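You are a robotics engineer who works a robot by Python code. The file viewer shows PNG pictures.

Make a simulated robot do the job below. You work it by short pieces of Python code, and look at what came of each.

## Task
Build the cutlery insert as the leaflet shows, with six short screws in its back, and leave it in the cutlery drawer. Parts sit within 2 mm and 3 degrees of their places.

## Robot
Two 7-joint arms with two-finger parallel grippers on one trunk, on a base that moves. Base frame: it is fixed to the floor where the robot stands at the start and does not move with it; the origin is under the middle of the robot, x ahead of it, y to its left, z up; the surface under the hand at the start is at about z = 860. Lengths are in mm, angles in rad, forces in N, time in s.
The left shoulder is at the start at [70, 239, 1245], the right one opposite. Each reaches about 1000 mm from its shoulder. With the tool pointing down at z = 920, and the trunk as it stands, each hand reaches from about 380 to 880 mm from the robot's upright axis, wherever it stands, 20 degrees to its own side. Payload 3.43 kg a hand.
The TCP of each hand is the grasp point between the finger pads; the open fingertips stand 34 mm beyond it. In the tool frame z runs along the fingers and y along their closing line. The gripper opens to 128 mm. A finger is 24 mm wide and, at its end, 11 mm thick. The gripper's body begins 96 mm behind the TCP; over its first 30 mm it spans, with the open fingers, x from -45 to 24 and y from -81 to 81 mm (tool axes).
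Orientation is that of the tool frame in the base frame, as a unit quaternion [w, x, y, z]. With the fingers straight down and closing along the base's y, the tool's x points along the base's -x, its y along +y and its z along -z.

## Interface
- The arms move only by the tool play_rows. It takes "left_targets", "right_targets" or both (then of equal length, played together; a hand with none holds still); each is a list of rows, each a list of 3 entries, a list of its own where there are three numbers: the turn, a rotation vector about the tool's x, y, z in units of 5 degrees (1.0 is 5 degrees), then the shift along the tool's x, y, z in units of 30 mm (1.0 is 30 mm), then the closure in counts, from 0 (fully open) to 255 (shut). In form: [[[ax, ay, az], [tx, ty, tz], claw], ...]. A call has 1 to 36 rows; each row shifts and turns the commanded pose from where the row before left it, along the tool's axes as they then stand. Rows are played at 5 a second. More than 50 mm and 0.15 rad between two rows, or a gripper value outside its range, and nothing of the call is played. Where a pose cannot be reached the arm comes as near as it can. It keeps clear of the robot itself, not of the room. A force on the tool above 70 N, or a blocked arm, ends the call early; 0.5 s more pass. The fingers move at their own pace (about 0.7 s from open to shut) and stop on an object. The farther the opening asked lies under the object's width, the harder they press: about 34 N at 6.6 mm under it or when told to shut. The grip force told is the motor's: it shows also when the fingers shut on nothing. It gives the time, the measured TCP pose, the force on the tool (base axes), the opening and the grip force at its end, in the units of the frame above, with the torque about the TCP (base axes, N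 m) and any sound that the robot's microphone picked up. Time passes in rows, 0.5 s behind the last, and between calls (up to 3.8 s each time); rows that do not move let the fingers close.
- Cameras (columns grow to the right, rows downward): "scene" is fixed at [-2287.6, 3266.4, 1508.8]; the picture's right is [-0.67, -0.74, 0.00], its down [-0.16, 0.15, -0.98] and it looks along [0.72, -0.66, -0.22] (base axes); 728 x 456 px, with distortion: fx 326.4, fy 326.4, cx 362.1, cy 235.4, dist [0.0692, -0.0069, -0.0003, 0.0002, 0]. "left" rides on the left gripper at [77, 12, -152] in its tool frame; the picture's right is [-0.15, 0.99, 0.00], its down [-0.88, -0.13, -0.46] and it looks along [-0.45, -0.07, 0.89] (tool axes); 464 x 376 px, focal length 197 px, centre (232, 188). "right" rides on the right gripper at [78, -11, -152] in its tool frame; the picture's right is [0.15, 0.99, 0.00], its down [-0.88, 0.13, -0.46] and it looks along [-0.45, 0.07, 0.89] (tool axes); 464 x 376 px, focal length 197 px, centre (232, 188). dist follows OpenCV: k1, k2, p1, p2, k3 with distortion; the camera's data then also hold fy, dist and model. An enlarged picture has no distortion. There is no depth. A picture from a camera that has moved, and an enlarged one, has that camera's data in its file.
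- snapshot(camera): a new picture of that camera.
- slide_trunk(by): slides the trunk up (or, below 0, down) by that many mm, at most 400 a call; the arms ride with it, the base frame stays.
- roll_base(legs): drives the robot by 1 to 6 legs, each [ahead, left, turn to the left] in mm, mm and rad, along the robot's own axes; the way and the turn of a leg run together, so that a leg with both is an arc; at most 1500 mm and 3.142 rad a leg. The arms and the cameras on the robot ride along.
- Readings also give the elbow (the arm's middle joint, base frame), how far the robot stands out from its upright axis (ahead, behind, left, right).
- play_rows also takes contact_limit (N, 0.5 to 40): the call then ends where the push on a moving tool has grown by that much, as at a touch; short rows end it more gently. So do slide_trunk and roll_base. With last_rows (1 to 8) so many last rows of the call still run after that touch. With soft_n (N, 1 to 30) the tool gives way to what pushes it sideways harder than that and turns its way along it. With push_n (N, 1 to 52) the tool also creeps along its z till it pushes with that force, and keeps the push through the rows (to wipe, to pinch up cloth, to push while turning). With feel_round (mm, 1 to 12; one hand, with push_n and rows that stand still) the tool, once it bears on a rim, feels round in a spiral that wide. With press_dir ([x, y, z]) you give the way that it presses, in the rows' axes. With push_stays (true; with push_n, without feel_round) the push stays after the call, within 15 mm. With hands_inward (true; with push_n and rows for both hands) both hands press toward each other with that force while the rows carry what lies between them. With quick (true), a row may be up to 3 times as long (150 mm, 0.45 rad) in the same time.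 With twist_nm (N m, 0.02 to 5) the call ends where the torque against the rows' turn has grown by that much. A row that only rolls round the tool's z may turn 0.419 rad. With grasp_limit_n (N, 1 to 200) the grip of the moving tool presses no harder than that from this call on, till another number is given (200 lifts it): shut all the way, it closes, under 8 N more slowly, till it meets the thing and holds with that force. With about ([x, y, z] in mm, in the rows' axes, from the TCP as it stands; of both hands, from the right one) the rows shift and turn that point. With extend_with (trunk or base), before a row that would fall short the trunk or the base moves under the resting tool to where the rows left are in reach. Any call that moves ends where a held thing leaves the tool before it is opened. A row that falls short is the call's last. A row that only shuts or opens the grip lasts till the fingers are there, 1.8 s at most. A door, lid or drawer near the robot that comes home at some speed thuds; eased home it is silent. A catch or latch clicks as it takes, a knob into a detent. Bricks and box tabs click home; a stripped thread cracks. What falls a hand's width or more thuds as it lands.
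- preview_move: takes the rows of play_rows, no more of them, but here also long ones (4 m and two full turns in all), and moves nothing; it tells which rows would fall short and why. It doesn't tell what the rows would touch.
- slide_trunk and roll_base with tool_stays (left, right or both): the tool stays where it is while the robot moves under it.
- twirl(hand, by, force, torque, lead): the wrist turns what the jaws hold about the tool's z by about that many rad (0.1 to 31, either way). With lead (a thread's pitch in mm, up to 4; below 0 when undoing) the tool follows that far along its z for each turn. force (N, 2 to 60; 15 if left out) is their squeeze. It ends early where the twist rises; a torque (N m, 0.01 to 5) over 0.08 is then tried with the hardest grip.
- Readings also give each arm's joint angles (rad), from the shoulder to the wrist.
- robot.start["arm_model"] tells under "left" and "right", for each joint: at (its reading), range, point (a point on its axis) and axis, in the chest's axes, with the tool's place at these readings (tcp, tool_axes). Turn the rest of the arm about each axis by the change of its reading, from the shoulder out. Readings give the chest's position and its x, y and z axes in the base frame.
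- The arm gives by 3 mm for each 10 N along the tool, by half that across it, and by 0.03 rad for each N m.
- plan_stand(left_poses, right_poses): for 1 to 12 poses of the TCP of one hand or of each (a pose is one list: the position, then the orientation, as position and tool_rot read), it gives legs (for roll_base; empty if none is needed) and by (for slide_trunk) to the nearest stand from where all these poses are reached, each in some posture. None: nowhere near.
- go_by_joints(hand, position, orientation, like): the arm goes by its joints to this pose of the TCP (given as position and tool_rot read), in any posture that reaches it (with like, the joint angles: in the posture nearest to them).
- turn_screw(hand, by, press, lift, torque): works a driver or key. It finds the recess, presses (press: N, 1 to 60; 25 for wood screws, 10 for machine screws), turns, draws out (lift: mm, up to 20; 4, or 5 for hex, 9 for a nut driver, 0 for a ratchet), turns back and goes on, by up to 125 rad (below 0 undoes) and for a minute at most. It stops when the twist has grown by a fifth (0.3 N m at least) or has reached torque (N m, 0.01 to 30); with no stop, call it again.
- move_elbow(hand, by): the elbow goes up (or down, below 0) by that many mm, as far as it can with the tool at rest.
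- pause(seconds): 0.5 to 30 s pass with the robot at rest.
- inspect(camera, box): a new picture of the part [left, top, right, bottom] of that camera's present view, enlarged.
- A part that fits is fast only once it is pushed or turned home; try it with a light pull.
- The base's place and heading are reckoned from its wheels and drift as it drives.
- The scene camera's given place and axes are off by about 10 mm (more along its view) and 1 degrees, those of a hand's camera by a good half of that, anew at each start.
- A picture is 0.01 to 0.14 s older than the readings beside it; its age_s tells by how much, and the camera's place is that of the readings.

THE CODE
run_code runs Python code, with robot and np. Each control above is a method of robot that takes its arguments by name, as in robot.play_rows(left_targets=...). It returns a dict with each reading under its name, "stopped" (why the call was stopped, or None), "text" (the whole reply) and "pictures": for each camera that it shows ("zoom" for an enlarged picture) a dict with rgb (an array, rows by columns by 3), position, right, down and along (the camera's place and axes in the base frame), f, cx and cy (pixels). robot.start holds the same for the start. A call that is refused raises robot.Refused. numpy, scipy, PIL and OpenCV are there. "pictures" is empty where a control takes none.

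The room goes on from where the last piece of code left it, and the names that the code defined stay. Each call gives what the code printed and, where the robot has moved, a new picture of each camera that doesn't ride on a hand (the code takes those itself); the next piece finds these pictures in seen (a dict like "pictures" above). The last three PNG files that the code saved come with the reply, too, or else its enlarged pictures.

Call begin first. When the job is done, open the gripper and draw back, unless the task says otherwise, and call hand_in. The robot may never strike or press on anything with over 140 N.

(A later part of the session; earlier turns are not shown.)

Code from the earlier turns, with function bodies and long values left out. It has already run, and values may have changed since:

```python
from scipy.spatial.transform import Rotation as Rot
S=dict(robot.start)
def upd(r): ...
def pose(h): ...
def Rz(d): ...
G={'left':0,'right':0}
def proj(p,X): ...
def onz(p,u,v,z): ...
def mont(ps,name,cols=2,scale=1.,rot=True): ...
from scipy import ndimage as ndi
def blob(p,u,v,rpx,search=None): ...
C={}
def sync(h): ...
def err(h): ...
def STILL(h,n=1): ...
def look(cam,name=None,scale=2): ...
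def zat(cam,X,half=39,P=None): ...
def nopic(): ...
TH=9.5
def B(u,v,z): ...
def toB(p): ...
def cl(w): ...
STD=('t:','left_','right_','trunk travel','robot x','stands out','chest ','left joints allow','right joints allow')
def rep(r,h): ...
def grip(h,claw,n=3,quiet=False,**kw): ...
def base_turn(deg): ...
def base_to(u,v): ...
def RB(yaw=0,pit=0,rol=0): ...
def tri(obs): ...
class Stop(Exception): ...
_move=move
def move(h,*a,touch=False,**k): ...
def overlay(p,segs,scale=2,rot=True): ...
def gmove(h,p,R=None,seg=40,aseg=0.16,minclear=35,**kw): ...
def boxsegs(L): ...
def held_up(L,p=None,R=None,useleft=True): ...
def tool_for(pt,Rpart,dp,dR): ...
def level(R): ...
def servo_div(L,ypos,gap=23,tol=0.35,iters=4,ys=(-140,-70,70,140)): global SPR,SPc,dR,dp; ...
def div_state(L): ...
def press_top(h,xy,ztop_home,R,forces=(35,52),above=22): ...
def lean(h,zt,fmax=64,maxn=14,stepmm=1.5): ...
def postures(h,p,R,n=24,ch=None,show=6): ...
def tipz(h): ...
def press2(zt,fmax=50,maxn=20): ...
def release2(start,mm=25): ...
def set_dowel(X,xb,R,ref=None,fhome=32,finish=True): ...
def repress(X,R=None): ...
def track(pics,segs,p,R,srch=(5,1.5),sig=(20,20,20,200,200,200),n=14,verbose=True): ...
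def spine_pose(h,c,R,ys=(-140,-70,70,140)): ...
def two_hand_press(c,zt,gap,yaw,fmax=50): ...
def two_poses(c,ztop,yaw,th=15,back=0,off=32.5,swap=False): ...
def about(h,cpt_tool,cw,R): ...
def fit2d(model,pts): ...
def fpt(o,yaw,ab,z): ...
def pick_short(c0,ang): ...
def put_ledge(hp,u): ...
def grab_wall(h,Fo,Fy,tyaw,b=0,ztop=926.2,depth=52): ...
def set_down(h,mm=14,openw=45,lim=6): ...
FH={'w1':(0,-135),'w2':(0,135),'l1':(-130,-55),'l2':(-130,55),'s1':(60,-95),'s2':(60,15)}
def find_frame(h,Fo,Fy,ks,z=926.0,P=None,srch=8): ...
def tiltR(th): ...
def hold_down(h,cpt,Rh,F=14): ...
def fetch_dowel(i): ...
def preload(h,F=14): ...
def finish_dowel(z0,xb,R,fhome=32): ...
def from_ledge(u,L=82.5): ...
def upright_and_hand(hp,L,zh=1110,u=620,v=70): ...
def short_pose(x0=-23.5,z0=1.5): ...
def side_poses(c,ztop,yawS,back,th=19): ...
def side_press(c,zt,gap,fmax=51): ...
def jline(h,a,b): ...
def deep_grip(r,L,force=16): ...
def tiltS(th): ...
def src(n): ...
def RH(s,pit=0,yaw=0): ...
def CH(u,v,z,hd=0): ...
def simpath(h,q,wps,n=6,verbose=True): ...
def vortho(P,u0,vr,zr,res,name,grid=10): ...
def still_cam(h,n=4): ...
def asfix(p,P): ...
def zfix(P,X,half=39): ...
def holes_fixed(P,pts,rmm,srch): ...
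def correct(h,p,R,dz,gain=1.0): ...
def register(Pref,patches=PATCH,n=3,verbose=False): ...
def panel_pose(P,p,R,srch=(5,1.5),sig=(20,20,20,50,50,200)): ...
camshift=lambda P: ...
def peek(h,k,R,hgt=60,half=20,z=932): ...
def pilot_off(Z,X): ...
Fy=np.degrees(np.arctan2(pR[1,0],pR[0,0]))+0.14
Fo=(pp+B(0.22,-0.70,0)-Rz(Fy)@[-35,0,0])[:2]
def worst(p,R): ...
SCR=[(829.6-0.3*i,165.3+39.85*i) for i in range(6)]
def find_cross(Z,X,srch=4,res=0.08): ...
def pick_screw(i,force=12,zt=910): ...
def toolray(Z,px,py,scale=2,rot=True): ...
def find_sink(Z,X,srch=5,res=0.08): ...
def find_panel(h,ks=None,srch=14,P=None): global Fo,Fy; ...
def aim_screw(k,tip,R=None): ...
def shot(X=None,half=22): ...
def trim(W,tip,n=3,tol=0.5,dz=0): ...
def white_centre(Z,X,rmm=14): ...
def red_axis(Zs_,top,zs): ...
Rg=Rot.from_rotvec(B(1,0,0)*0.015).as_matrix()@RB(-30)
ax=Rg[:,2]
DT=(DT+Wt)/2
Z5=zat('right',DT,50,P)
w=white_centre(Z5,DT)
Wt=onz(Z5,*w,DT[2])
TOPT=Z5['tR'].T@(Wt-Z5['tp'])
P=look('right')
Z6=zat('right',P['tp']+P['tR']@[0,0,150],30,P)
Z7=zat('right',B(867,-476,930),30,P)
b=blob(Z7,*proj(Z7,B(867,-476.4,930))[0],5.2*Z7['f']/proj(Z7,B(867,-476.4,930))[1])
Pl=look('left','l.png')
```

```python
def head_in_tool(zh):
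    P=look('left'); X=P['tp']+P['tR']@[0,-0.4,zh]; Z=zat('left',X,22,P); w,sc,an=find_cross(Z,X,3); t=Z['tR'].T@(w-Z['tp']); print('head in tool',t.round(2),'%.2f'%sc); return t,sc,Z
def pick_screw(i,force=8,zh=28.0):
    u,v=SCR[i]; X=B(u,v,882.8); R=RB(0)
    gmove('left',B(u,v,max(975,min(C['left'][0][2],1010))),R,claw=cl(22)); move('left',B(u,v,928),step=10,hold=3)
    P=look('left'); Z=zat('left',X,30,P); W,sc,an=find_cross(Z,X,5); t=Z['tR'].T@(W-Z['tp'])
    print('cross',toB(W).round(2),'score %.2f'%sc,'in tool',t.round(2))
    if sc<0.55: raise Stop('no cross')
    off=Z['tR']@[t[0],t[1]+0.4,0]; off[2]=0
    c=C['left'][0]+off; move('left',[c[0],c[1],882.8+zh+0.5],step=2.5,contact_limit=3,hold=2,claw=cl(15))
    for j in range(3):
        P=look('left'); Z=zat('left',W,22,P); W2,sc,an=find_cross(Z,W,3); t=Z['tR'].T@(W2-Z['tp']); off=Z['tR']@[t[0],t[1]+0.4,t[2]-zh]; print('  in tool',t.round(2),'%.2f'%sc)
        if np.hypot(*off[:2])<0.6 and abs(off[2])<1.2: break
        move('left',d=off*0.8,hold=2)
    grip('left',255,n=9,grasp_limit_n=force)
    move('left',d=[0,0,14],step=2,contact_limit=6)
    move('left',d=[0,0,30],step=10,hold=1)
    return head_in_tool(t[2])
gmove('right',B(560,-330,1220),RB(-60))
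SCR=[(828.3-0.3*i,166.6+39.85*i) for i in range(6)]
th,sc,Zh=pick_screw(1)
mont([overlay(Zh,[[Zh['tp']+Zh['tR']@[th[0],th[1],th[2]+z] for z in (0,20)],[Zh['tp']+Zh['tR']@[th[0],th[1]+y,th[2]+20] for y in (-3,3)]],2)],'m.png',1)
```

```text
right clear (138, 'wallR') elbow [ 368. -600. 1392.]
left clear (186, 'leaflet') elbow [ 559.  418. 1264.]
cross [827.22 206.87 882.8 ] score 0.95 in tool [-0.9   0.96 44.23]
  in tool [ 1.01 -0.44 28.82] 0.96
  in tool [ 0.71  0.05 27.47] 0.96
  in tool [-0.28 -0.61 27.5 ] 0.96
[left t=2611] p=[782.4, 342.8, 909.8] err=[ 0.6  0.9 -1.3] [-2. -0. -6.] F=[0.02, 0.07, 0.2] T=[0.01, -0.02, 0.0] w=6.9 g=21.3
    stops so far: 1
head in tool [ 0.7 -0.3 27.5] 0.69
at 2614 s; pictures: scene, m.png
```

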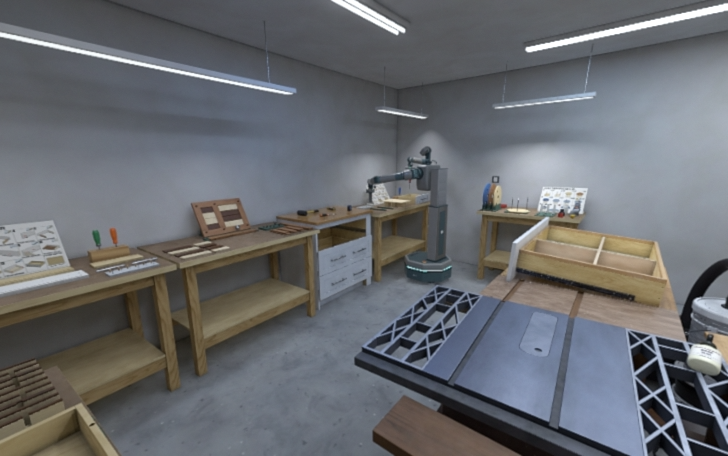

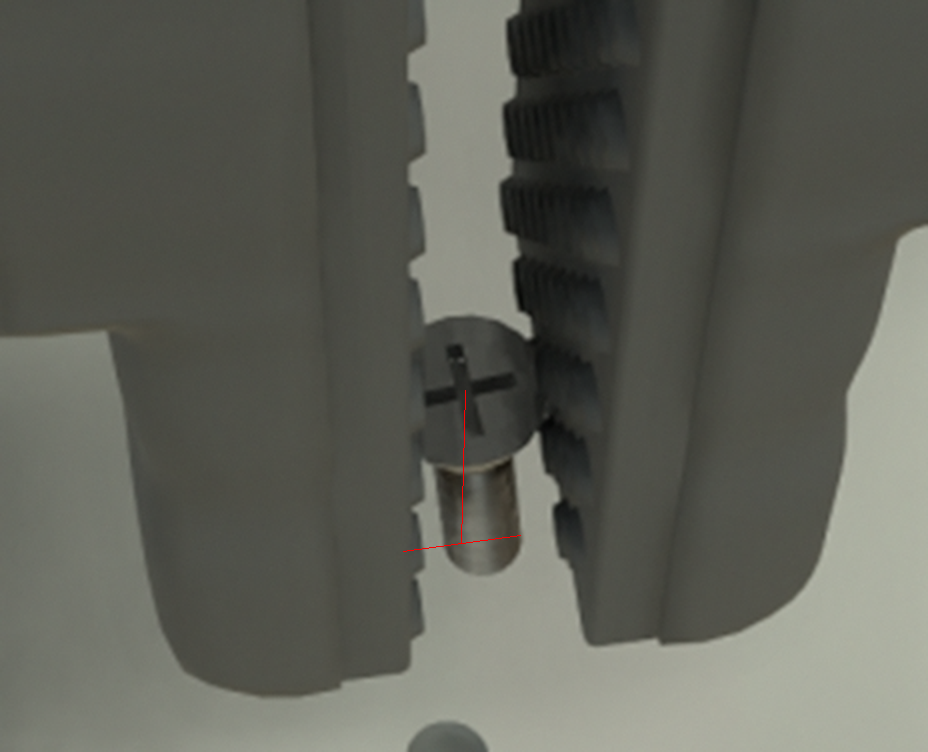

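```python
def set_screw(k,th,tip,R=None):
    R=RB(0) if R is None else R
    move('left',d=[0,0,1040-C['left'][0][2]],step=25)
    c,W=aim_screw(k,tip,R); zp=932.2+th[2]
    move('left',[c[0],c[1],zp+26],step=4,contact_limit=2,hold=2)
    trim(W,tip,3,0.5,-0.5)
    for j in range(5):
        r=_move('left',[*C['left'][0][:2],zp+12.0],step=0.8,contact_limit=1.8)
        hh=S['left_position'][2]-zp; F=np.array(S['left_force']); print('head above panel %.1f'%hh,F)
        if not r['stopped'] or hh<14.8: break
        F=np.array(upd(robot.pause(seconds=0.5))['left_mean force']); print('  mean',F)
        if np.hypot(*F[:2])>0.6: move('left',d=np.r_[F[:2]/np.hypot(*F[:2])*0.6,0],hold=1)
    Z0=shot()
    if hh>16: mont([Z0],'m.png',1,2); raise Stop('screw not in')
    grip('left',cl(14),n=3,quiet=True)
    move('left',d=[0,0,20],step=5,claw=cl(20),hold=2)
    P=look('left'); Z1=zat('left',W+[0,0,8],22,P); Xa,sc,an=find_cross(Z1,W+[0,0,13]); W2,s2=find_sink(Z1,W,2); print('stands: head-hole',toB(Xa-W2).round(1),'%.2f %.2f'%(sc,s2))
    move('left',d=[0,0,40],step=15)
    return Z0,Z1
Z0,Z1=set_screw('w2',th,(0.7,-1.2))
mont([Z0,Z1],'m.png',2,1.5)
```

```text
left clear (335, 'bench') elbow [ 602.  279. 1267.]
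hole [476.02 -32.06 932.2 ] 0.91 in tool [ 1.77 -0.13 83.24]
  hole in tool [-2.54 -0.43 54.73]
  hole in tool [ 1.56 -0.96 53.87]
  hole in tool [ 1.43 -1.08 53.77]
[left t=2635] p=[474.5, 49.1, 976.0] err=[ 0.1 -0.7  0. ] [ 2.  2. -6.] F=[0.1, -0.3, -0.8] T=[0.0, 0.0, 0.0] w=6.9 g=21.0
    stops so far: 1
    stopped in row 11 (left hand): the force on the tool changed by as much as was asked; the commanded pose now lies on the row's line, as far along as the tool got
head above panel 16.3 [ 0.1 -0.3 -0.8]
  mean [ 0.03 -0.02  0.26]
[left t=2637] p=[475.8, 48.0, 975.2] err=[ 1.4 -1.8  0. ] [-0.  2. -6.] F=[-0.7, -0.2, -0.1] T=[-0.01, -0.05, -0.02] w=6.9 g=21.3
    stops so far: 1
    stopped in row 6 (left hand): the force on the tool changed by as much as was asked; the commanded pose now lies on the row's line, as far along as the tool got
head above panel 15.5 [-0.7 -0.2 -0.1]
  mean [0.07 0.02 0.07]
[left t=2639] p=[473.9, 46.8, 974.8] err=[-0.5 -3.   0. ] [-2. -0. -6.] F=[-0.5, -1.1, 0.3] T=[-0.04, -0.03, 0.0] w=6.9 g=21.4
    stops so far: 1
    stopped in row 3 (left hand): the force on the tool changed by as much as was asked; the commanded pose now lies on the row's line, as far along as the tool got
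head above panel 15.1 [-0.5 -1.1  0.3]
  mean [ 0.32 -0.34  0.28]
[left t=2641] p=[475.4, 48.7, 972.3] err=[ 1.  -1.1  0. ] [ 0.  0. -6.] F=[0.0, 0.3, 1.8] T=[0.0, 0.0, 0.02] w=6.9 g=21.3
    stops so far: 1
    stopped in row 4 (left hand): the force on the tool changed by as much as was asked; the commanded pose now lies on the row's line, as far along as the tool got
head above panel 12.6 [0.  0.3 1.8]
stands: head-hole [ 0.5  1.  13. ] 0.97 0.69
at 2644 s; pictures: scene, m.png
```

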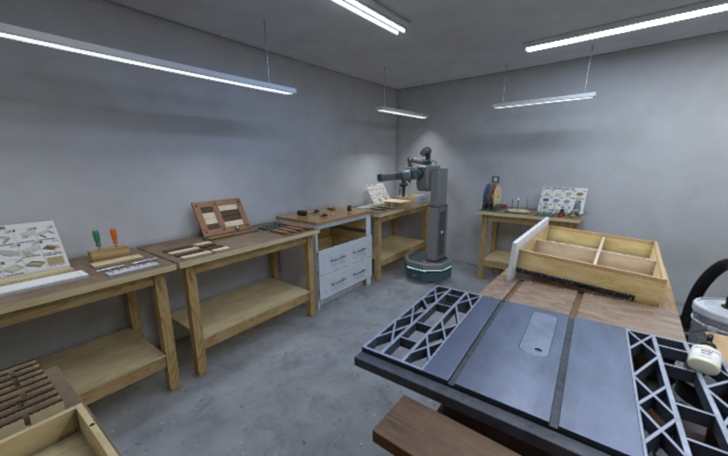

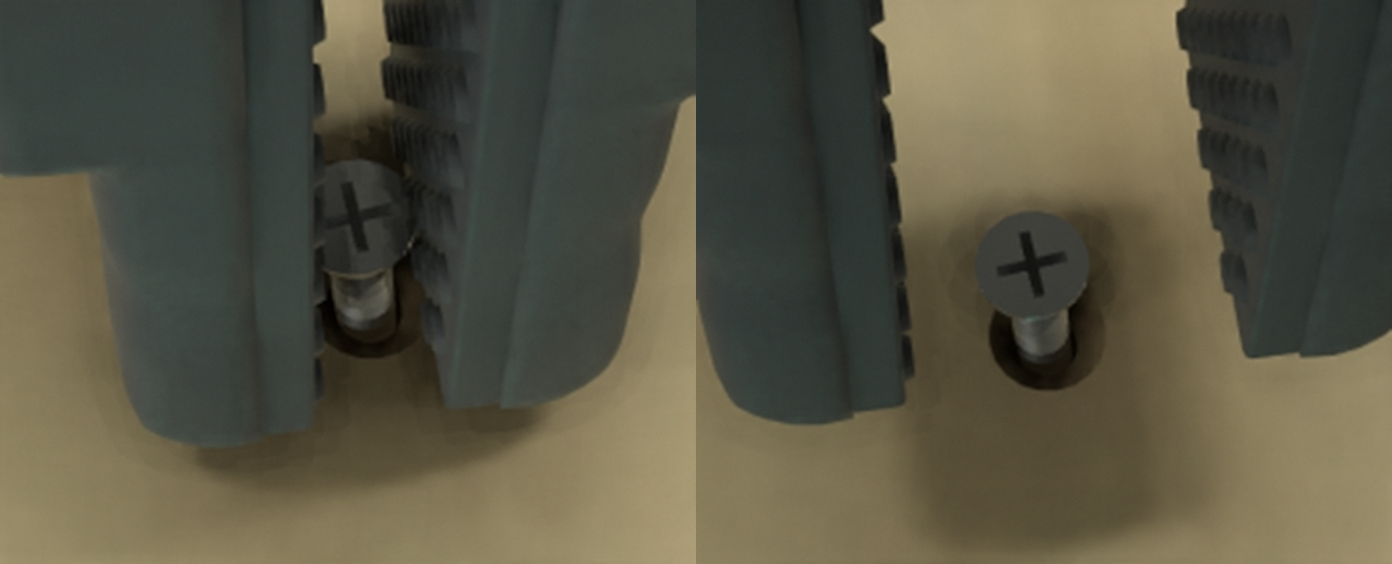

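```python
def touch_down(cpt,Rh):
    ph=cpt-Rh@[9.5,0,33.8]; G['left']=255
    gmove('left',ph+[0,0,70],Rh); move('left',ph+[0,0,9],step=8,hold=1)
    r=_move('left',ph+[0,0,-6],step=0.8,contact_limit=2.5); print(toB(pose('left')[0]+pose('left')[1]@[9.5,0,33.8]).round(1))
def press_stay(F=14):
    R=C['left'][1]; r=upd(robot.play_rows(left_targets=STILL('left',8),push_n=F,press_dir=[float(x) for x in R.T@[0,0,-1]],push_stays=True)); rep(r,'left'); C['left']=(pose('left')[0],R)
RHD=RB(-75,-35)
touch_down(B(612,-10,932.2),RHD); print(S['left_joint angles'])
press_stay(14)
TIP=np.array([0,-0.6,152.]); Rd=RB(-100)
Xh=fpt(Fo,Fy,FH['w2'],945.2)+B(0.5,1,0)
gmove('right',Xh-Rd@TIP+[0,0,60],Rd); move('right',Xh-Rd@TIP+[0,0,18],step=8,hold=3); print(S['right_joint angles'],S['left_mean force'])
Pr=look('right'); Zr=zat('right',Xh+[0,0,8],22,Pr); Pl=look('left'); Zl_=zat('left',Xh+[0,0,10],30,Pl)
mont([Pr,Pl,Zr,Zl_],'m.png',2,1.5)
```

```text
left clear (318, 'bench') elbow [ 528.  463. 1247.]
[left t=2658] p=[600.8, 101.3, 967.5] err=[ 0.4 -0.4  0. ] [-1.  0. -0.] F=[0.4, -0.3, -0.4] T=[-0.01, 0.02, -0.02] w=0.1 g=10.8
    stops so far: 1
    stopped in row 13 (left hand): the force on the tool changed by as much as was asked; the commanded pose now lies on the row's line, as far along as the tool got
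[612.3 -10.5 934.4]
[1.293, 0.764, -1.642, 2.162, -2.046, 0.871, -2.868]
[left t=2659] p=[600.6, 101.3, 967.3] err=[ 0.2 -0.4 -0.2] [-6. -8.  0.] F=[-0.3, 2.14, 13.1] T=[-0.08, -0.04, 0.03] w=0.1 g=10.2
    stops so far: 1
right clear (351, 'drawer') elbow [ 522. -365. 1445.]
[1.848, 0.232, -1.684, 2.213, -1.384, 1.368, 0.457] [-0.11, -0.11, 14.72]
at 2670 s; pictures: scene, m.png
```

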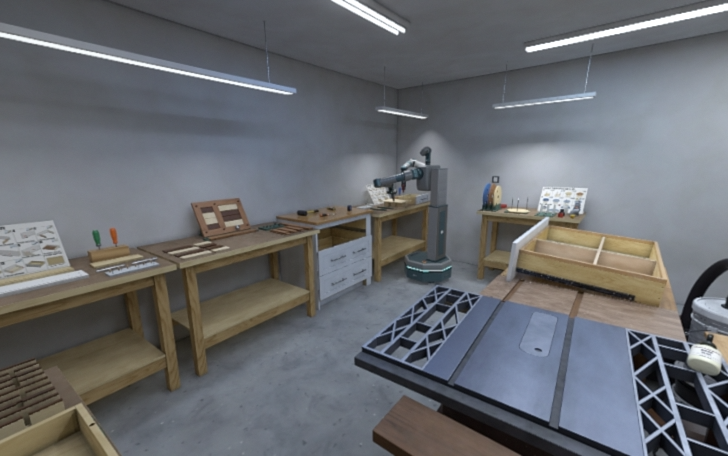

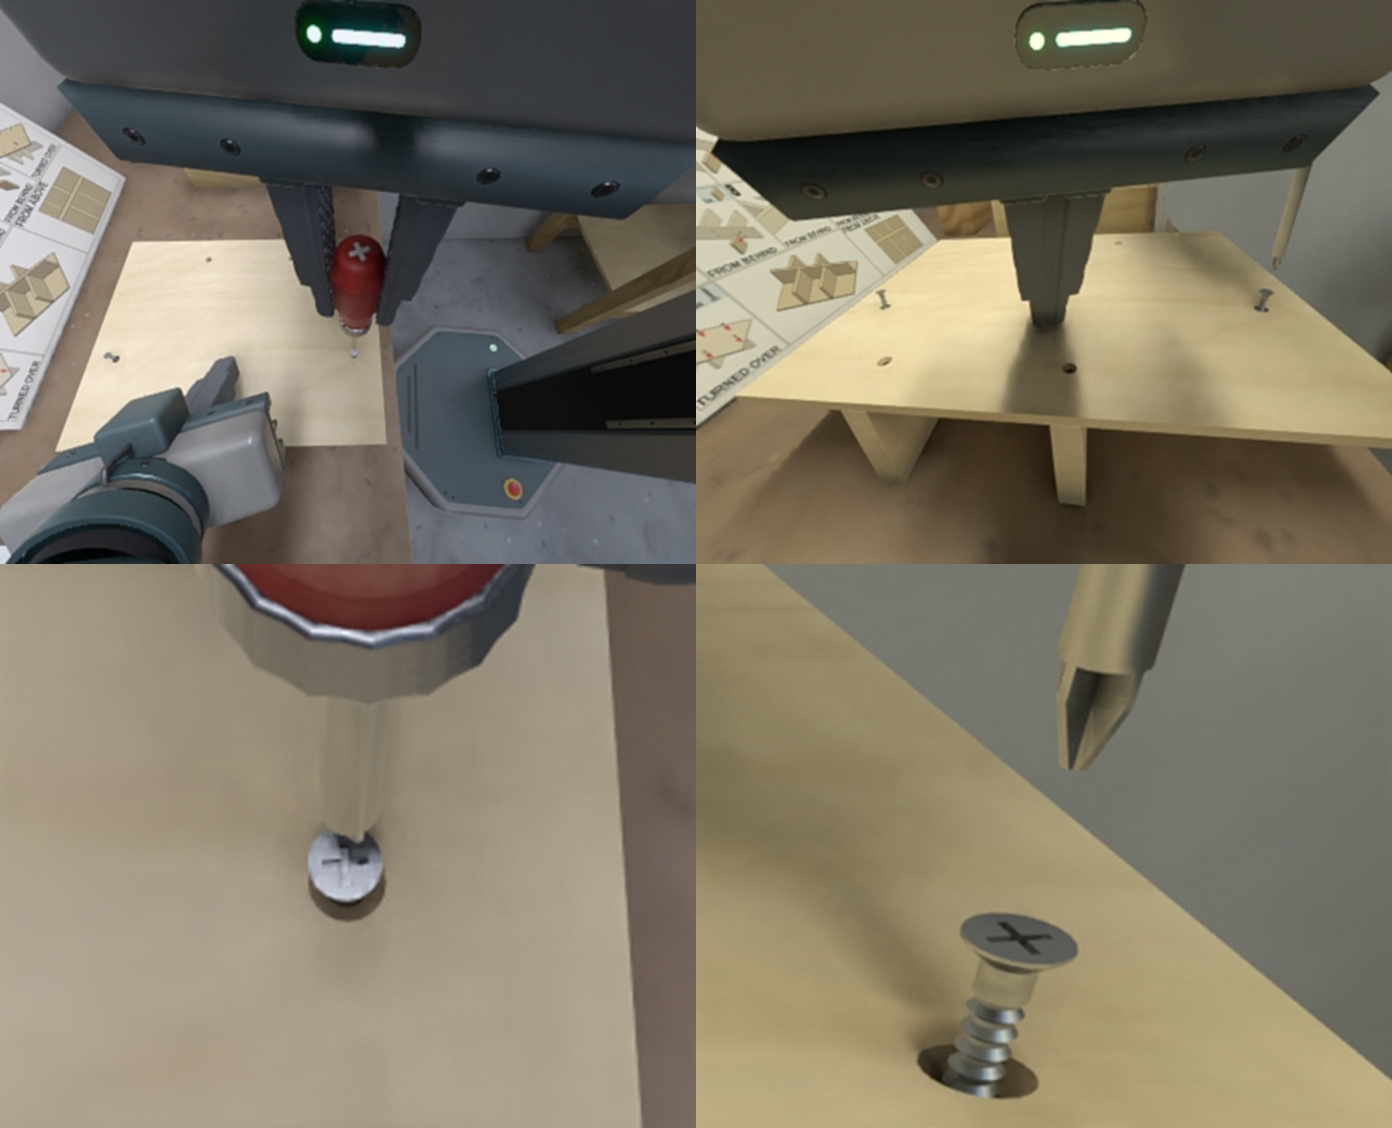

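```python
def mp(x,y,ox,oy,s=1.5): return (464-(x-ox)/s,376-(y-oy)/s)
Hd=tri([(Zl_,mp(1018,937,696,564)),(Zr,mp(346,862,0,564))]); print('head',toB(Hd[0]).round(2),Hd[1])
Tp=tri([(Zl_,mp(1074,768,696,564)),(Zr,mp(350,833,0,564))]); print('tip',toB(Tp[0]).round(2),Tp[1],'in tool',(Zr['tR'].T@(Tp[0]-Zr['tp'])).round(2))
print('hole',toB(onz(Zl_,*mp(978,1072,696,564),932.2)).round(2))
P=look('right'); Zt=zat('right',P['tp']+P['tR']@TOPT,50,P); w=white_centre(Zt,P['tp']+P['tR']@TOPT); o,d=toolray(Zt,*w,scale=1,rot=False); print((o+d*(TOPT[2]-o[2])/d[2]).round(2),TOPT)
nopic()
```

```text
head [475.77 -31.16 947.05] [0.04 0.04]
tip [475.68 -30.45 962.41] [0.05 0.05] in tool [  0.43  -0.68 154.66]
hole [473.89 -34.22 932.2 ]
[  2.3   -0.75 -36.23] [ -0.05059111  -0.52803885 -36.23336339]
at 2670 s; pictures: n.png
```

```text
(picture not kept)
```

```python
move('right',d=(Hd[0]-Tp[0])*[1,1,0]+[0,0,-10],step=3,hold=2,quiet=False)
Zb=zat('left',Xh+[0,0,3],30)
r=upd(robot.turn_screw(hand='right',by=19,press=25,lift=0)); print(r['text']); sync('right')
Za_=zat('left',Xh+[0,0,3],30); Pr=look('right')
mont([Zb,Za_,Pr],'m.png',3,1.1)
```

```text
[right t=2671] p=[474.2, 47.6, 1106.8] err=[-0.9  0.7  1.6] [ 6. -0. -3.] F=[0.5, 0.06, -0.81] T=[0.02, 0.04, -0.02] w=26.8 g=33.7
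    stops so far: 1
t: 2726.4
left_position: [600.5, 101.6, 967.3]
left_tool_rot: [0.258, 0.516, 0.8, -0.166]
left_force: [-0.3, -0.5, 13.4]
left_still pressing with: 14
left_wrist_torque: [-0.12, -0.02, 0.05]
left_width: 0.1
left_gripper_force: 10.3
left_joint angles: [1.288, 0.766, -1.637, 2.162, -2.049, 0.864, -2.871]
left_elbow: [436.1, 542.6, 1204.8]
right_position: [473.3, 44.6, 1094.6]
right_tool_rot: [-0.004, 0.978, -0.207, -0.004]
right_force: [0.1, 0.8, 5.1]
right_wrist_torque: [0.14, -0.07, 0.0]
right_width: 26.8
right_gripper_force: 34.1
right_joint angles: [1.684, 0.246, -1.581, 2.224, -1.473, 1.506, 2.459]
right_elbow: [595.4, -268.1, 1347.2]
trunk travel left (down, up): [-779.0, 161.0]
robot x, y, heading: [82.4, 5.1, 0.069]
stands out: [568.0, 299.0, 585.0, 380.0]
chest position: [88.6, 7.0, 1298.0]
chest axes: [[0.9977, 0.0683, -0.0027], [-0.0683, 0.9977, -0.0009], [0.0026, 0.0011, 1.0]]
stops so far: 1
turned: 13.806
at 2726 s; pictures: scene, m.png
```

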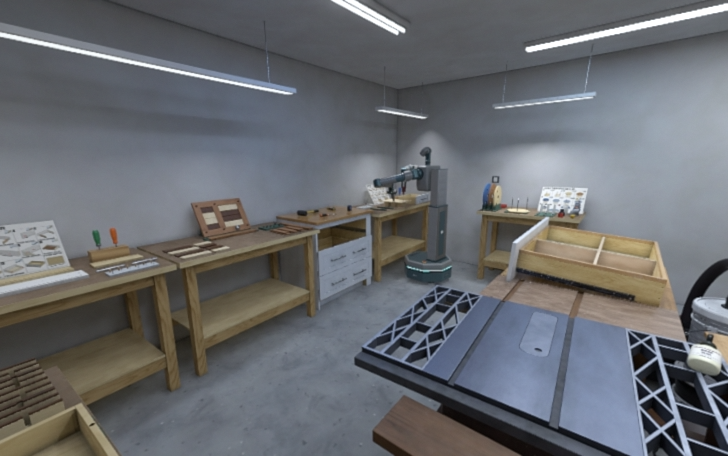

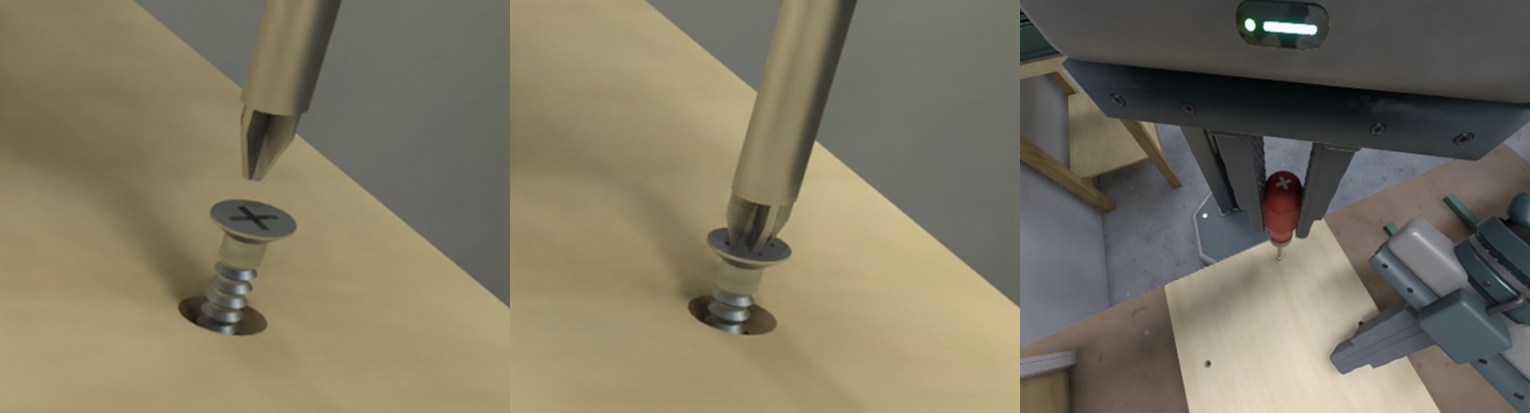

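```python
def drive(by=60,press=25,**kw):
    r=upd(robot.turn_screw(hand='right',by=by,press=press,lift=0,**kw)); sync('right')
    print('t',r['t'],'p',toB(r['right_position']).round(1),'F',r['right_force'],'T',r['right_wrist_torque'],'w',r['right_width'],'q7',r['right_joint angles'][6],'leftF',r['left_force'],'lean %.1f'%np.degrees(np.arccos(-pose('right')[1][2,2])))
    for ln in r['text'].split('\n'):
        if not ln.startswith(STD) and 'stops so far' not in ln: print('   ',ln[:400])
    return r
def slide():
    P=look('right'); Zt=zat('right',P['tp']+P['tR']@TOPT,50,P); w=white_centre(Zt,P['tp']+P['tR']@TOPT,20); o,d=toolray(Zt,*w,scale=1,rot=False); t=o+d*(0-o[0])/d[0]; print('handle top in tool (if x=0)',t.round(2)); return t
slide(); r=drive(); slide()
Za_=zat('left',Xh+[0,0,3],30); mont([Za_],'m.png',1,1.5)
```

```text
Traceback (most recent call last):
  File "code172", line 9, in <module>
    slide(); r=drive(); slide()
    ~~~~~^^
  File "code172", line 8, in slide
    P=look('right'); Zt=zat('right',P['tp']+P['tR']@TOPT,50,P); w=white_centre(Zt,P['tp']+P['tR']@TOPT,20); o,d=toolray(Zt,*w,scale=1,rot=False); t=o+d*(0-o[0])/d[0]; print('handle top in tool (if x=0)',t.round(2)); return t
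                                                                  ~~~~~~~~~~~~^^^^^^^^^^^^^^^^^^^^^^^^^^^^
  File "code161", line 4, in white_centre
    w=red&(a[...,1]>0.75*a[...,0])&(a[...,1]>90); lab,n=ndi.label(w); k=1+np.argmax(ndi.sum(w,lab,range(1,n+1))); w=lab==k
                                                                          ~~~~~~~~~^^^^^^^^^^^^^^^^^^^^^^^^^^^^^
ValueError: attempt to get argmax of an empty sequence
at 2726 s; pictures: 3650_zoom.png
```

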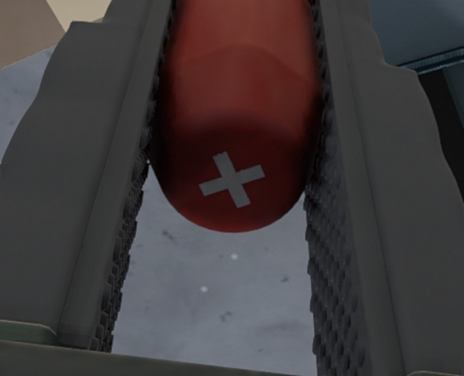

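```python
def white_centre(Z,X,rmm=14):
    (u,v),zc=proj(Z,X); r=rmm*Z['f']/zc; a=ndi.gaussian_filter(Z['rgb'].astype(float),(1,1,0)); yy,xx=np.mgrid[:a.shape[0],:a.shape[1]]+.5
    m=(np.hypot(xx-u,yy-v)<r); red=m&(a[...,0]>a[...,1]*1.7); red=ndi.binary_fill_holes(ndi.binary_closing(red,iterations=2))
    w=red&(a[...,1]>0.75*a[...,0]); lab,n=ndi.label(w)
    if n==0: return np.array([np.nan,np.nan])
    k=1+np.argmax(ndi.sum(w,lab,range(1,n+1))); w=lab==k
    return np.array([xx[w].mean(),yy[w].mean()])
slide(); r=drive(); slide()
Za_=zat('left',Xh+[0,0,3],30); mont([Za_],'m.png',1,1.5)
```

```text
handle top in tool (if x=0) [  0.    -0.6  -34.07]
t 2776.8 p [ 476.4  -31.6 1088.4] F [1.6, 1.4, 4.5] T [0.04, 0.01, 0.01] w 26.8 q7 2.199 leftF [0.2, -1.3, 14.0] lean 0.6
    turned: 19.181
handle top in tool (if x=0) [  0.    -0.64 -34.06]
at 2777 s; pictures: scene, m.png
```

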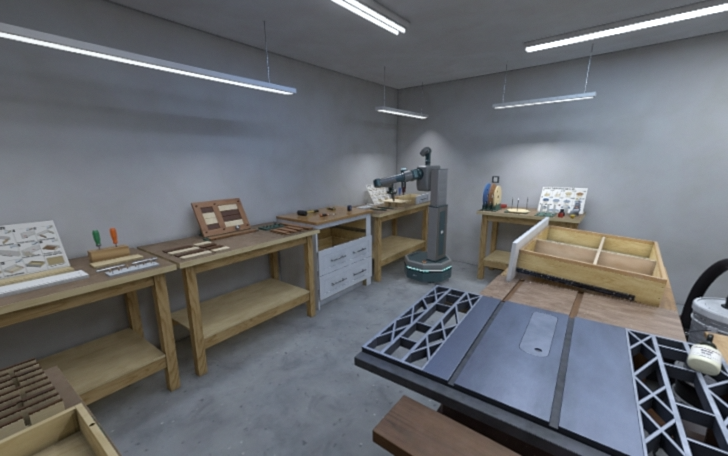

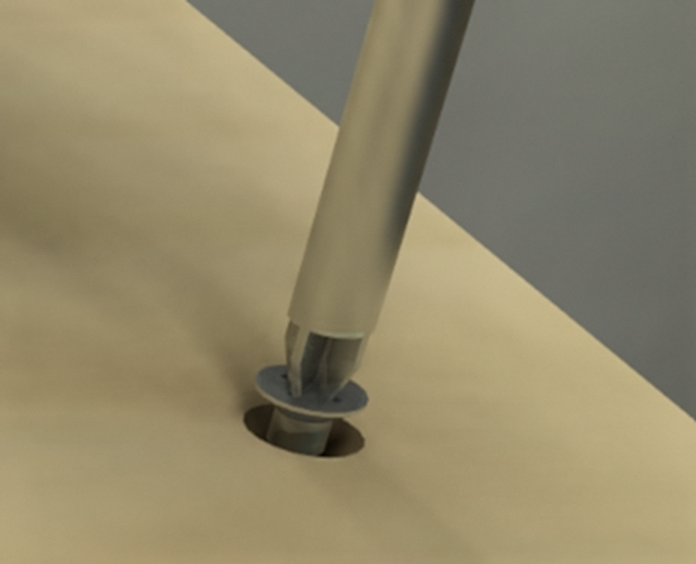

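```python
r=drive(25); slide()
Za_=zat('left',Xh+[0,0,-8],22); mont([Za_],'m.png',1,1.5)
```

```text
t 2821.1 p [ 476.9  -33.5 1083.2] F [-0.1, 0.0, -1.1] T [0.05, 0.09, -0.03] w 26.9 q7 -1.41 leftF [-1.6, 0.3, 15.0] lean 0.6
    turned: 14.102
    stopped: the twist has grown
handle top in tool (if x=0) [  0.    -0.6  -34.19]
at 2821 s; pictures: scene, m.png
```

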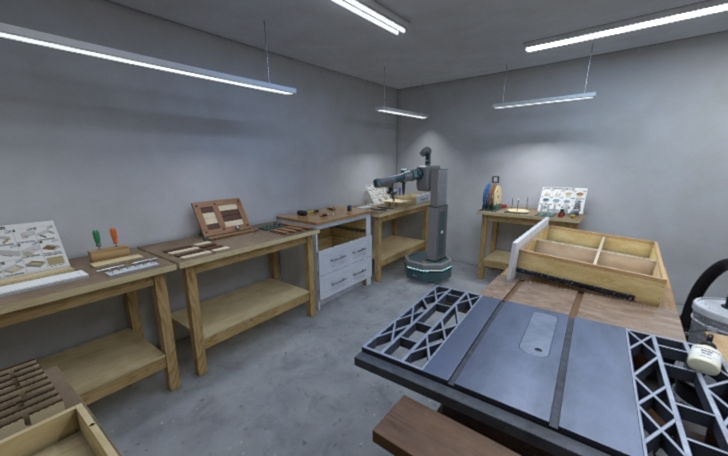

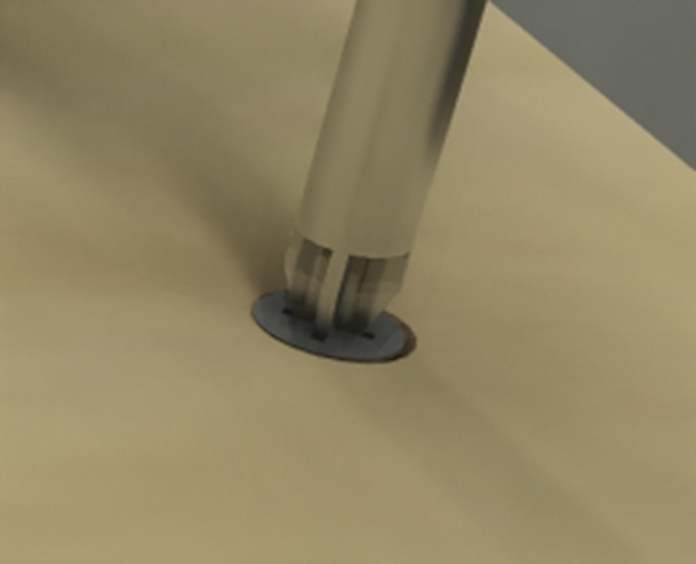

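```python
def yaw_of(h): R=Rz(-TH)@C[h][1]; return np.degrees(np.arctan2(R[1,1],R[0,1]))-90
def leave_screw():
    c,R=C['right']; move('right',c-R[:,2]*12,step=3,contact_limit=8); move('right',d=[0,0,50],R=level(R),step=15); print('yaw',yaw_of('right').round(0),S['right_joint angles'][6])
def turn_to(yaw):
    q7=S['right_joint angles'][6]; y0=yaw_of('right'); 
    # the wrist angle falls as the yaw grows
    cands=[y0+((yaw-y0+180)%360-180)+k for k in(-360,0,360)]; y1=min(cands,key=lambda y:abs(q7-np.radians(y-y0)))
    n=int(np.ceil(abs(y1-y0)/80))
    for i in range(1,n+1): move('right',R=RB(y0+(y1-y0)*i/n),astep=0.14)
leave_screw(); turn_to(-100)
TIP=np.array([0.3,-0.65,154.6]); Rd=RB(-100)
gmove('right',B(520,-130,1160),Rd); gmove('right',B(720,-130,1160),Rd)
Xh=fpt(Fo,Fy,FH['w1'],945.7)+B(0.5,-2,0)
gmove('right',Xh-Rd@TIP+[0,0,50],Rd); move('right',Xh-Rd@TIP+[0,0,20],step=8,hold=3); print(S['right_joint angles'],S['left_mean force'])
Pr=look('right'); Zr=zat('right',Xh+[0,0,8],22,Pr); Pl=look('left'); Zl_=zat('left',Xh+[0,0,5],30,Pl)
mont([Pr,Pl,Zr,Zl_],'m.png',2,1.5)
```

```text
yaw 9.0 -1.398
right clear (274, 'wallR') elbow [ 497. -465. 1366.]
right clear (294, 'drawer') elbow [ 527. -411. 1355.]
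right clear (287, 'leaflet') elbow [ 552. -320. 1349.]
[1.665, 0.126, -1.538, 1.307, -1.501, 1.632, -0.312] [-0.7, -0.17, 14.06]
at 2840 s; pictures: scene, m.png
```

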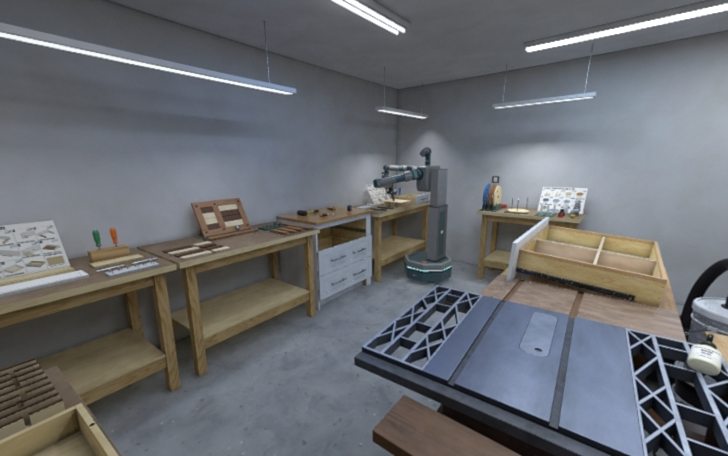

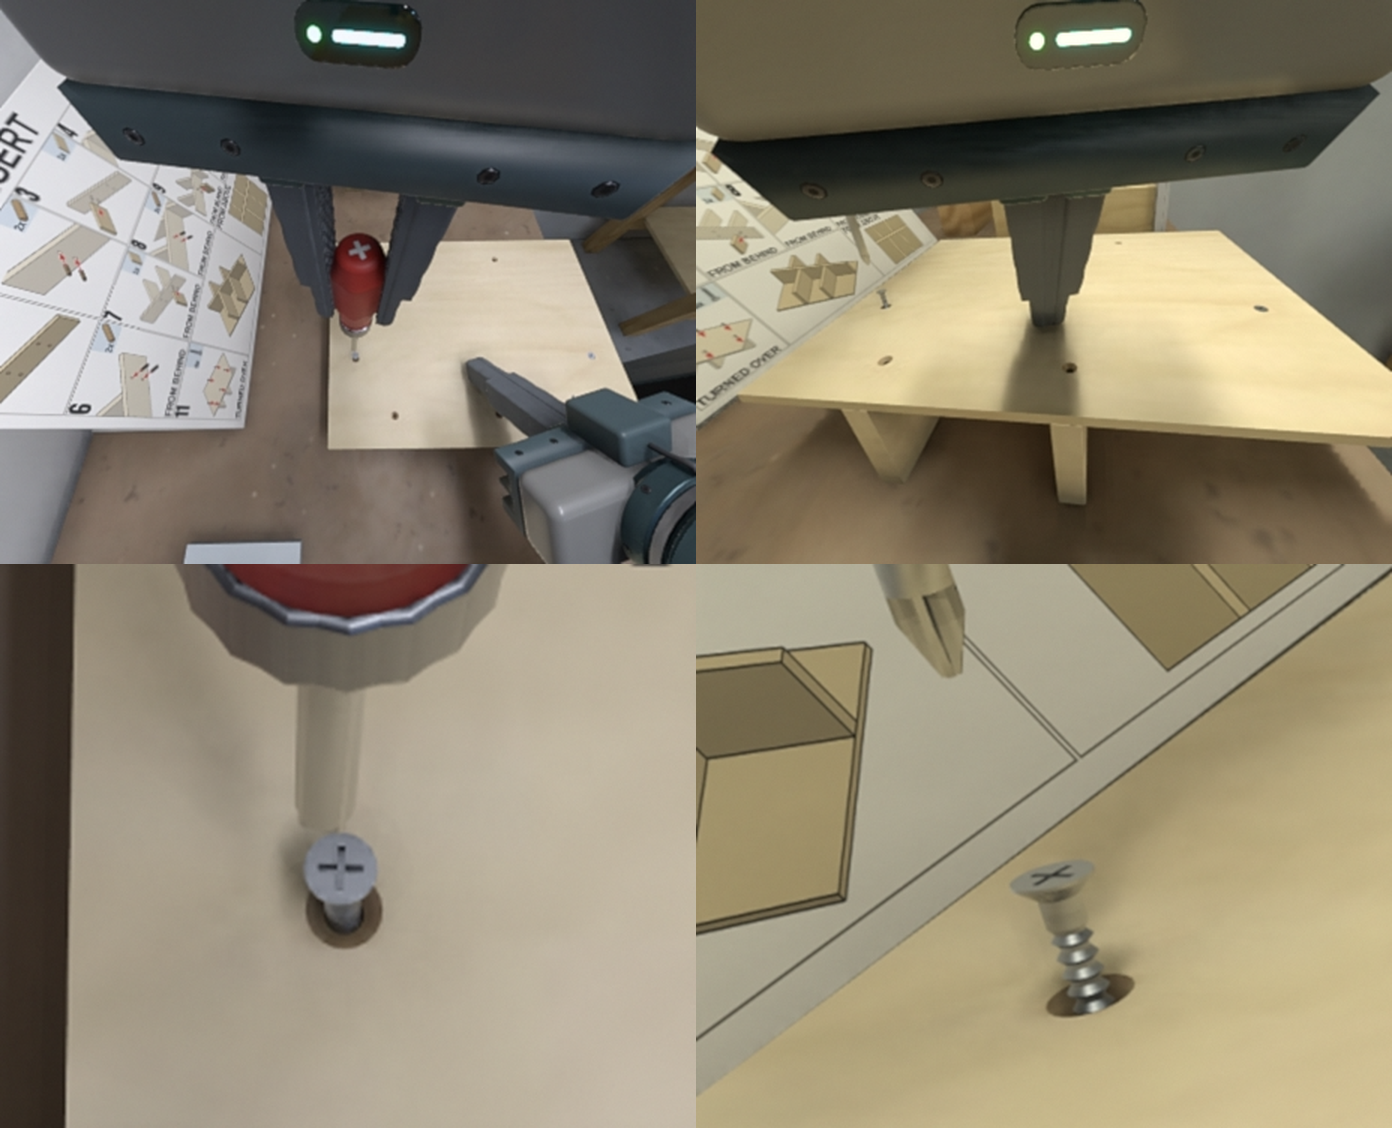

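```python
Hd=tri([(Zl_,mp(1052,875,696,564)),(Zr,mp(341,868,0,564))]); print('head',toB(Hd[0]).round(2),Hd[1])
Tp=tri([(Zl_,mp(951,676,696,564)),(Zr,mp(324,818,0,564))]); print('tip',toB(Tp[0]).round(2),Tp[1],'in tool',(Zr['tR'].T@(Tp[0]-Zr['tp'])).round(2))
w,sc,an=find_cross(Zr,Xh,4); print(toB(w).round(2),sc,'model tip',toB(Zr['tp']+Zr['tR']@TIP).round(2))
# pilots still centred? look at the open holes from here
ims=[]
for k in('s1',):
    X=fpt(Fo,Fy,FH[k],932); ims.append(pilot_off(zat('right',X,22,Pr),X))
mont(ims,'m.png',1)
```

```text
head [746.07 -33.18 947.36] [0.38 0.38]
tip [748.11 -32.76 969.69] [0.16 0.16] in tool [  1.43  -0.56 152.31]
[746.3  -33.36 945.7 ] 0.7880625 model tip [747.84 -33.85 967.39]
rim r 4.32 rim centre [706.03  28.05]
at 2840 s; pictures: m.png
```

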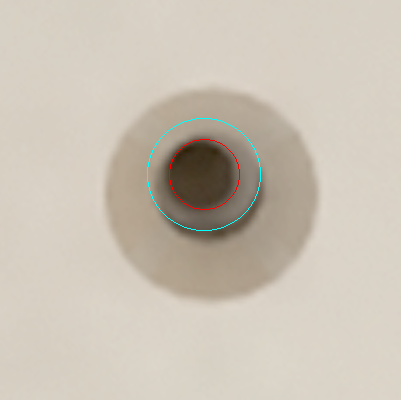

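```python
TIP=np.array([1.0,-0.6,152.6])
move('right',d=(Hd[0]-Tp[0])+[0,0,5],step=3,hold=2,quiet=False)
Zb=zat('left',Xh+[0,0,0],30)
r=drive(60); slide()
Za_=zat('left',Xh+[0,0,0],30); mont([Zb,Za_],'m.png',2,1.3)
```

```text
[right t=2842] p=[739.4, 87.5, 1106.2] err=[-0.3 -1.3  3.2] [ 3. -8.  0.] F=[-0.27, 0.34, -1.25] T=[0.0, 0.0, -0.01] w=26.8 g=33.8
    stops so far: 1
t 2863.4 p [ 747.   -36.5 1095.8] F [-0.2, -0.1, 1.9] T [-0.09, 0.13, 0.01] w 26.9 q7 2.014 leftF [-2.4, -0.9, 15.8] lean 1.1
    turned: 1.71
    stopped: the twist has grown
handle top in tool (if x=0) [  0.    -0.64 -34.39]
at 2863 s; pictures: scene, m.png
```

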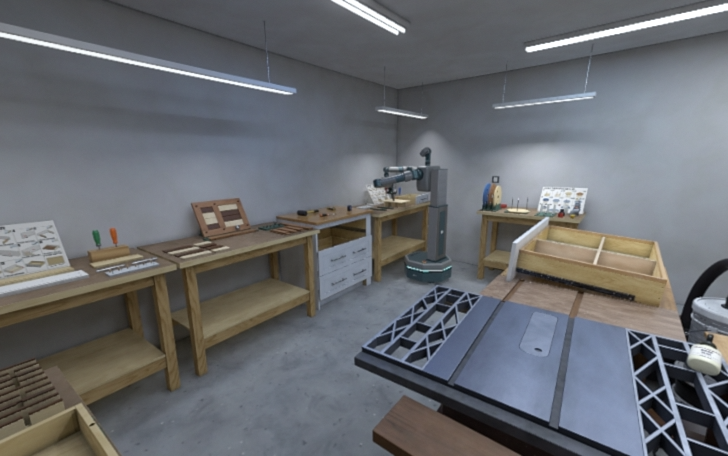

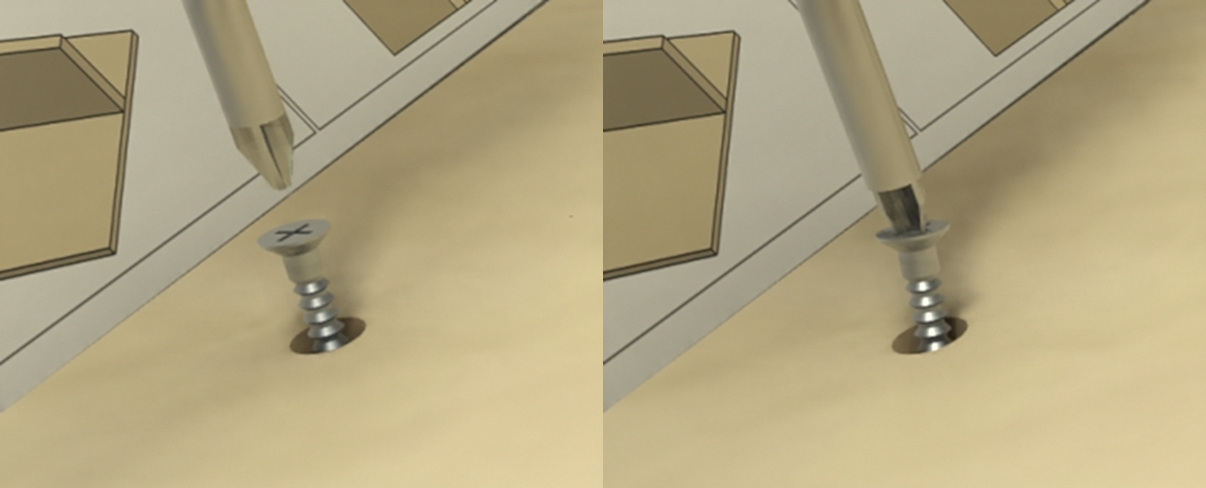

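```python
Pr=look('right'); Zr=zat('right',Xh+[0,0,-5],20,Pr); Pl=look('left'); Zl_=zat('left',Xh+[0,0,-3],20,Pl)
X0=fpt(Fo,Fy,FH['w1'],932.2); W1,sc=find_sink(Zr,X0,3); print('hole',toB(W1).round(2),sc,'tip model',toB(Zr['tp']+Zr['tR']@TIP).round(2),'yaw',yaw_of('right'))
mont([overlay(Zr,[[W1,W1+[0,0,30]]],2),overlay(Zl_,[[W1+[0,0,1.3],W1+[0,0,30]]],2)],'m.png',2,0.8)
```

```text
hole [745.3  -32.74 932.2 ] 0.68076503 tip model [745.44 -35.32 943.66] yaw -234.0610684226632
at 2863 s; pictures: m.png
```

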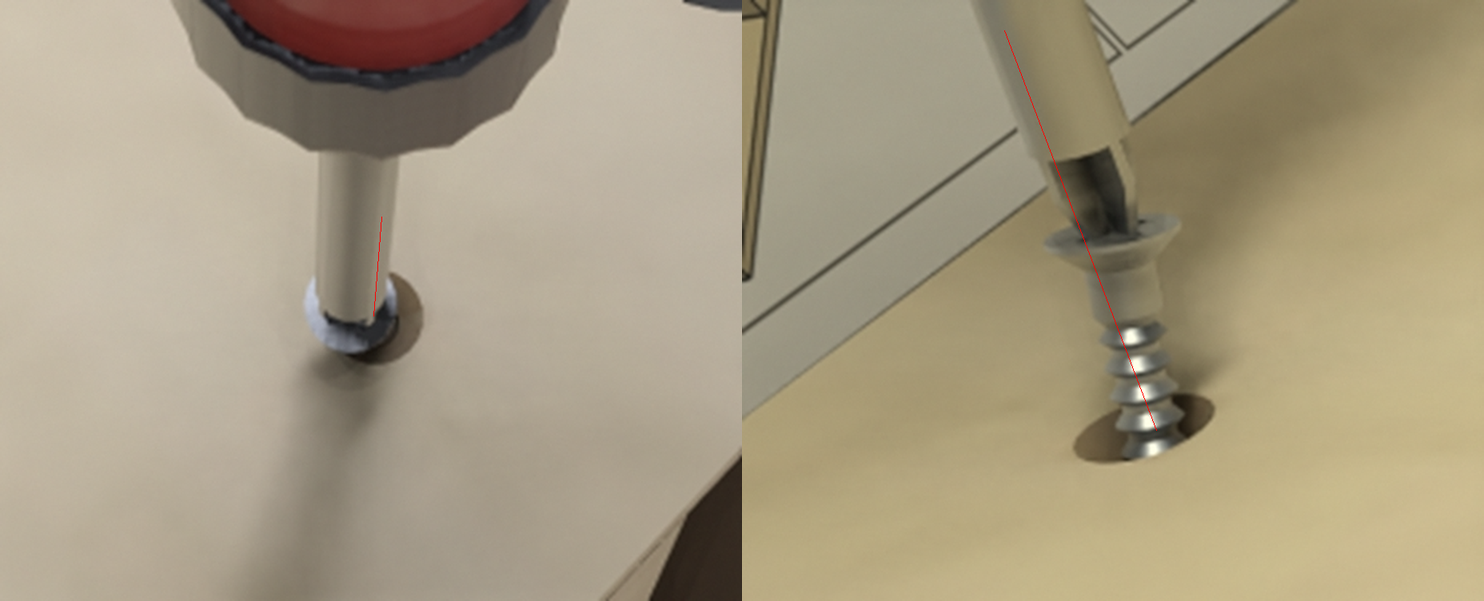

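```python
c,R=pose('right'); Rl=level(R); tip=c+R@TIP
tgt=np.array([W1[0],W1[1],tip[2]-0.8])+B(0,0.5,0)
move('right',tgt-Rl@TIP,Rl,step=0.6,astep=0.004,hold=3,quiet=False)
def inspect_screw(k,zc=8):
    X0=fpt(Fo,Fy,FH[k],932.2); Pr=look('right'); Zr=zat('right',X0+[0,0,zc],20,Pr); Pl=look('left'); Zl_=zat('left',X0+[0,0,zc+2],20,Pl)
    W1,sc=find_sink(Zr,X0,3); print('hole',toB(W1).round(2),'%.2f'%sc,'tip model',toB(Zr['tp']+Zr['tR']@TIP).round(2),'yaw',yaw_of('right').round(0))
    mont([overlay(Zr,[[W1,W1+[0,0,13.5]]],2),overlay(Zl_,[[W1+[0,0,1.3],W1+[0,0,30]]],2)],'m.png',2,0.8); return W1
W1=inspect_screw('w1')
```

```text
[right t=2867] p=[739.2, 91.8, 1097.6] err=[-0.1  0.3  2.6] [-6. -4.  4.] F=[0.07, -1.28, 5.08] T=[-0.2, 0.01, -0.01] w=26.9 g=33.9
    stops so far: 1
hole [744.66 -32.18 932.2 ] 0.59 tip model [745.32 -33.6  944.98] yaw -234.0
at 2867 s; pictures: scene, m.png
```

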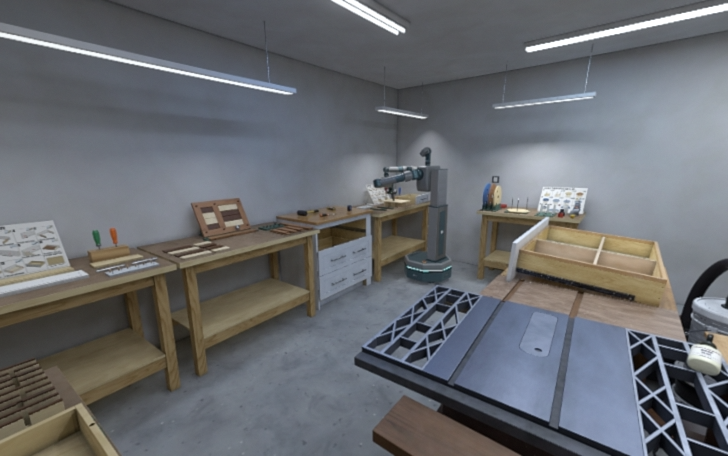

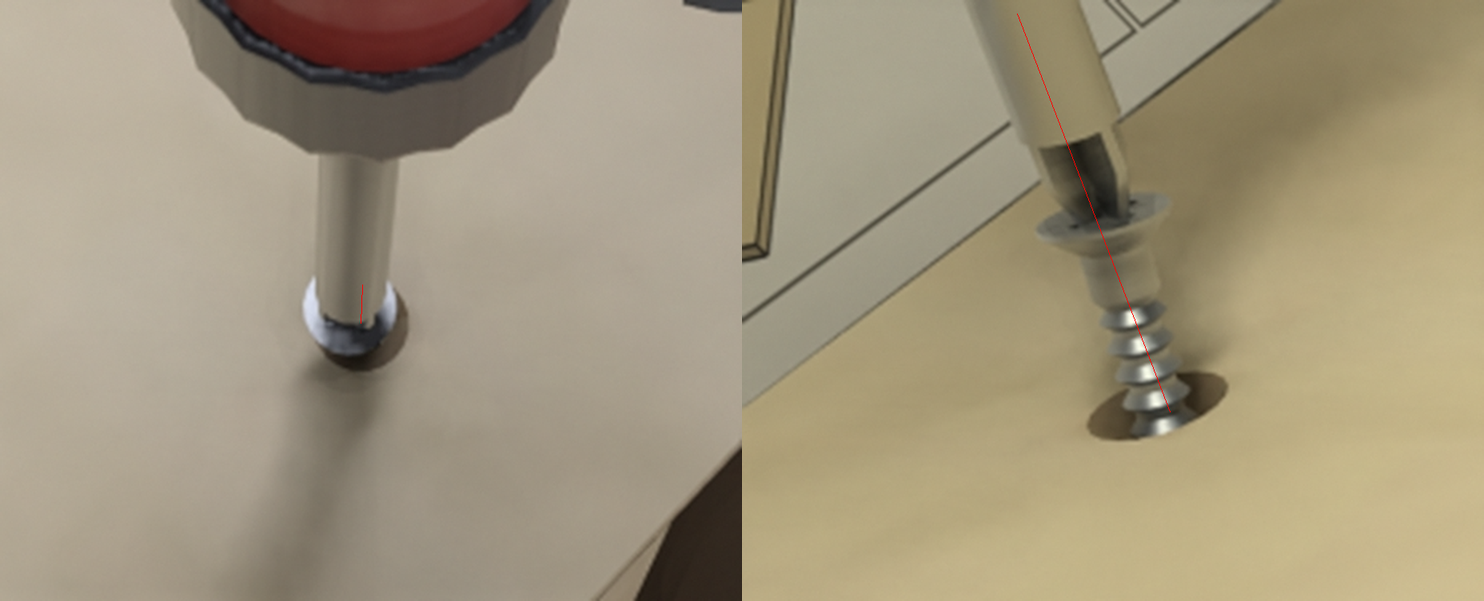

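```python
move('right',d=B(-0.5,2.3,0),step=0.5,hold=3,quiet=False)
W1=inspect_screw('w1')
```

```text
[right t=2868] p=[739.3, 93.1, 1097.4] err=[ 0.9 -0.6  2.4] [-8. -3.  4.] F=[-0.13, -1.44, 5.74] T=[-0.23, 0.05, -0.01] w=26.9 g=33.9
    stops so far: 1
hole [744.66 -33.06 932.2 ] 0.54 tip model [745.42 -33.4  944.68] yaw -234.0
at 2868 s; pictures: scene, m.png
```

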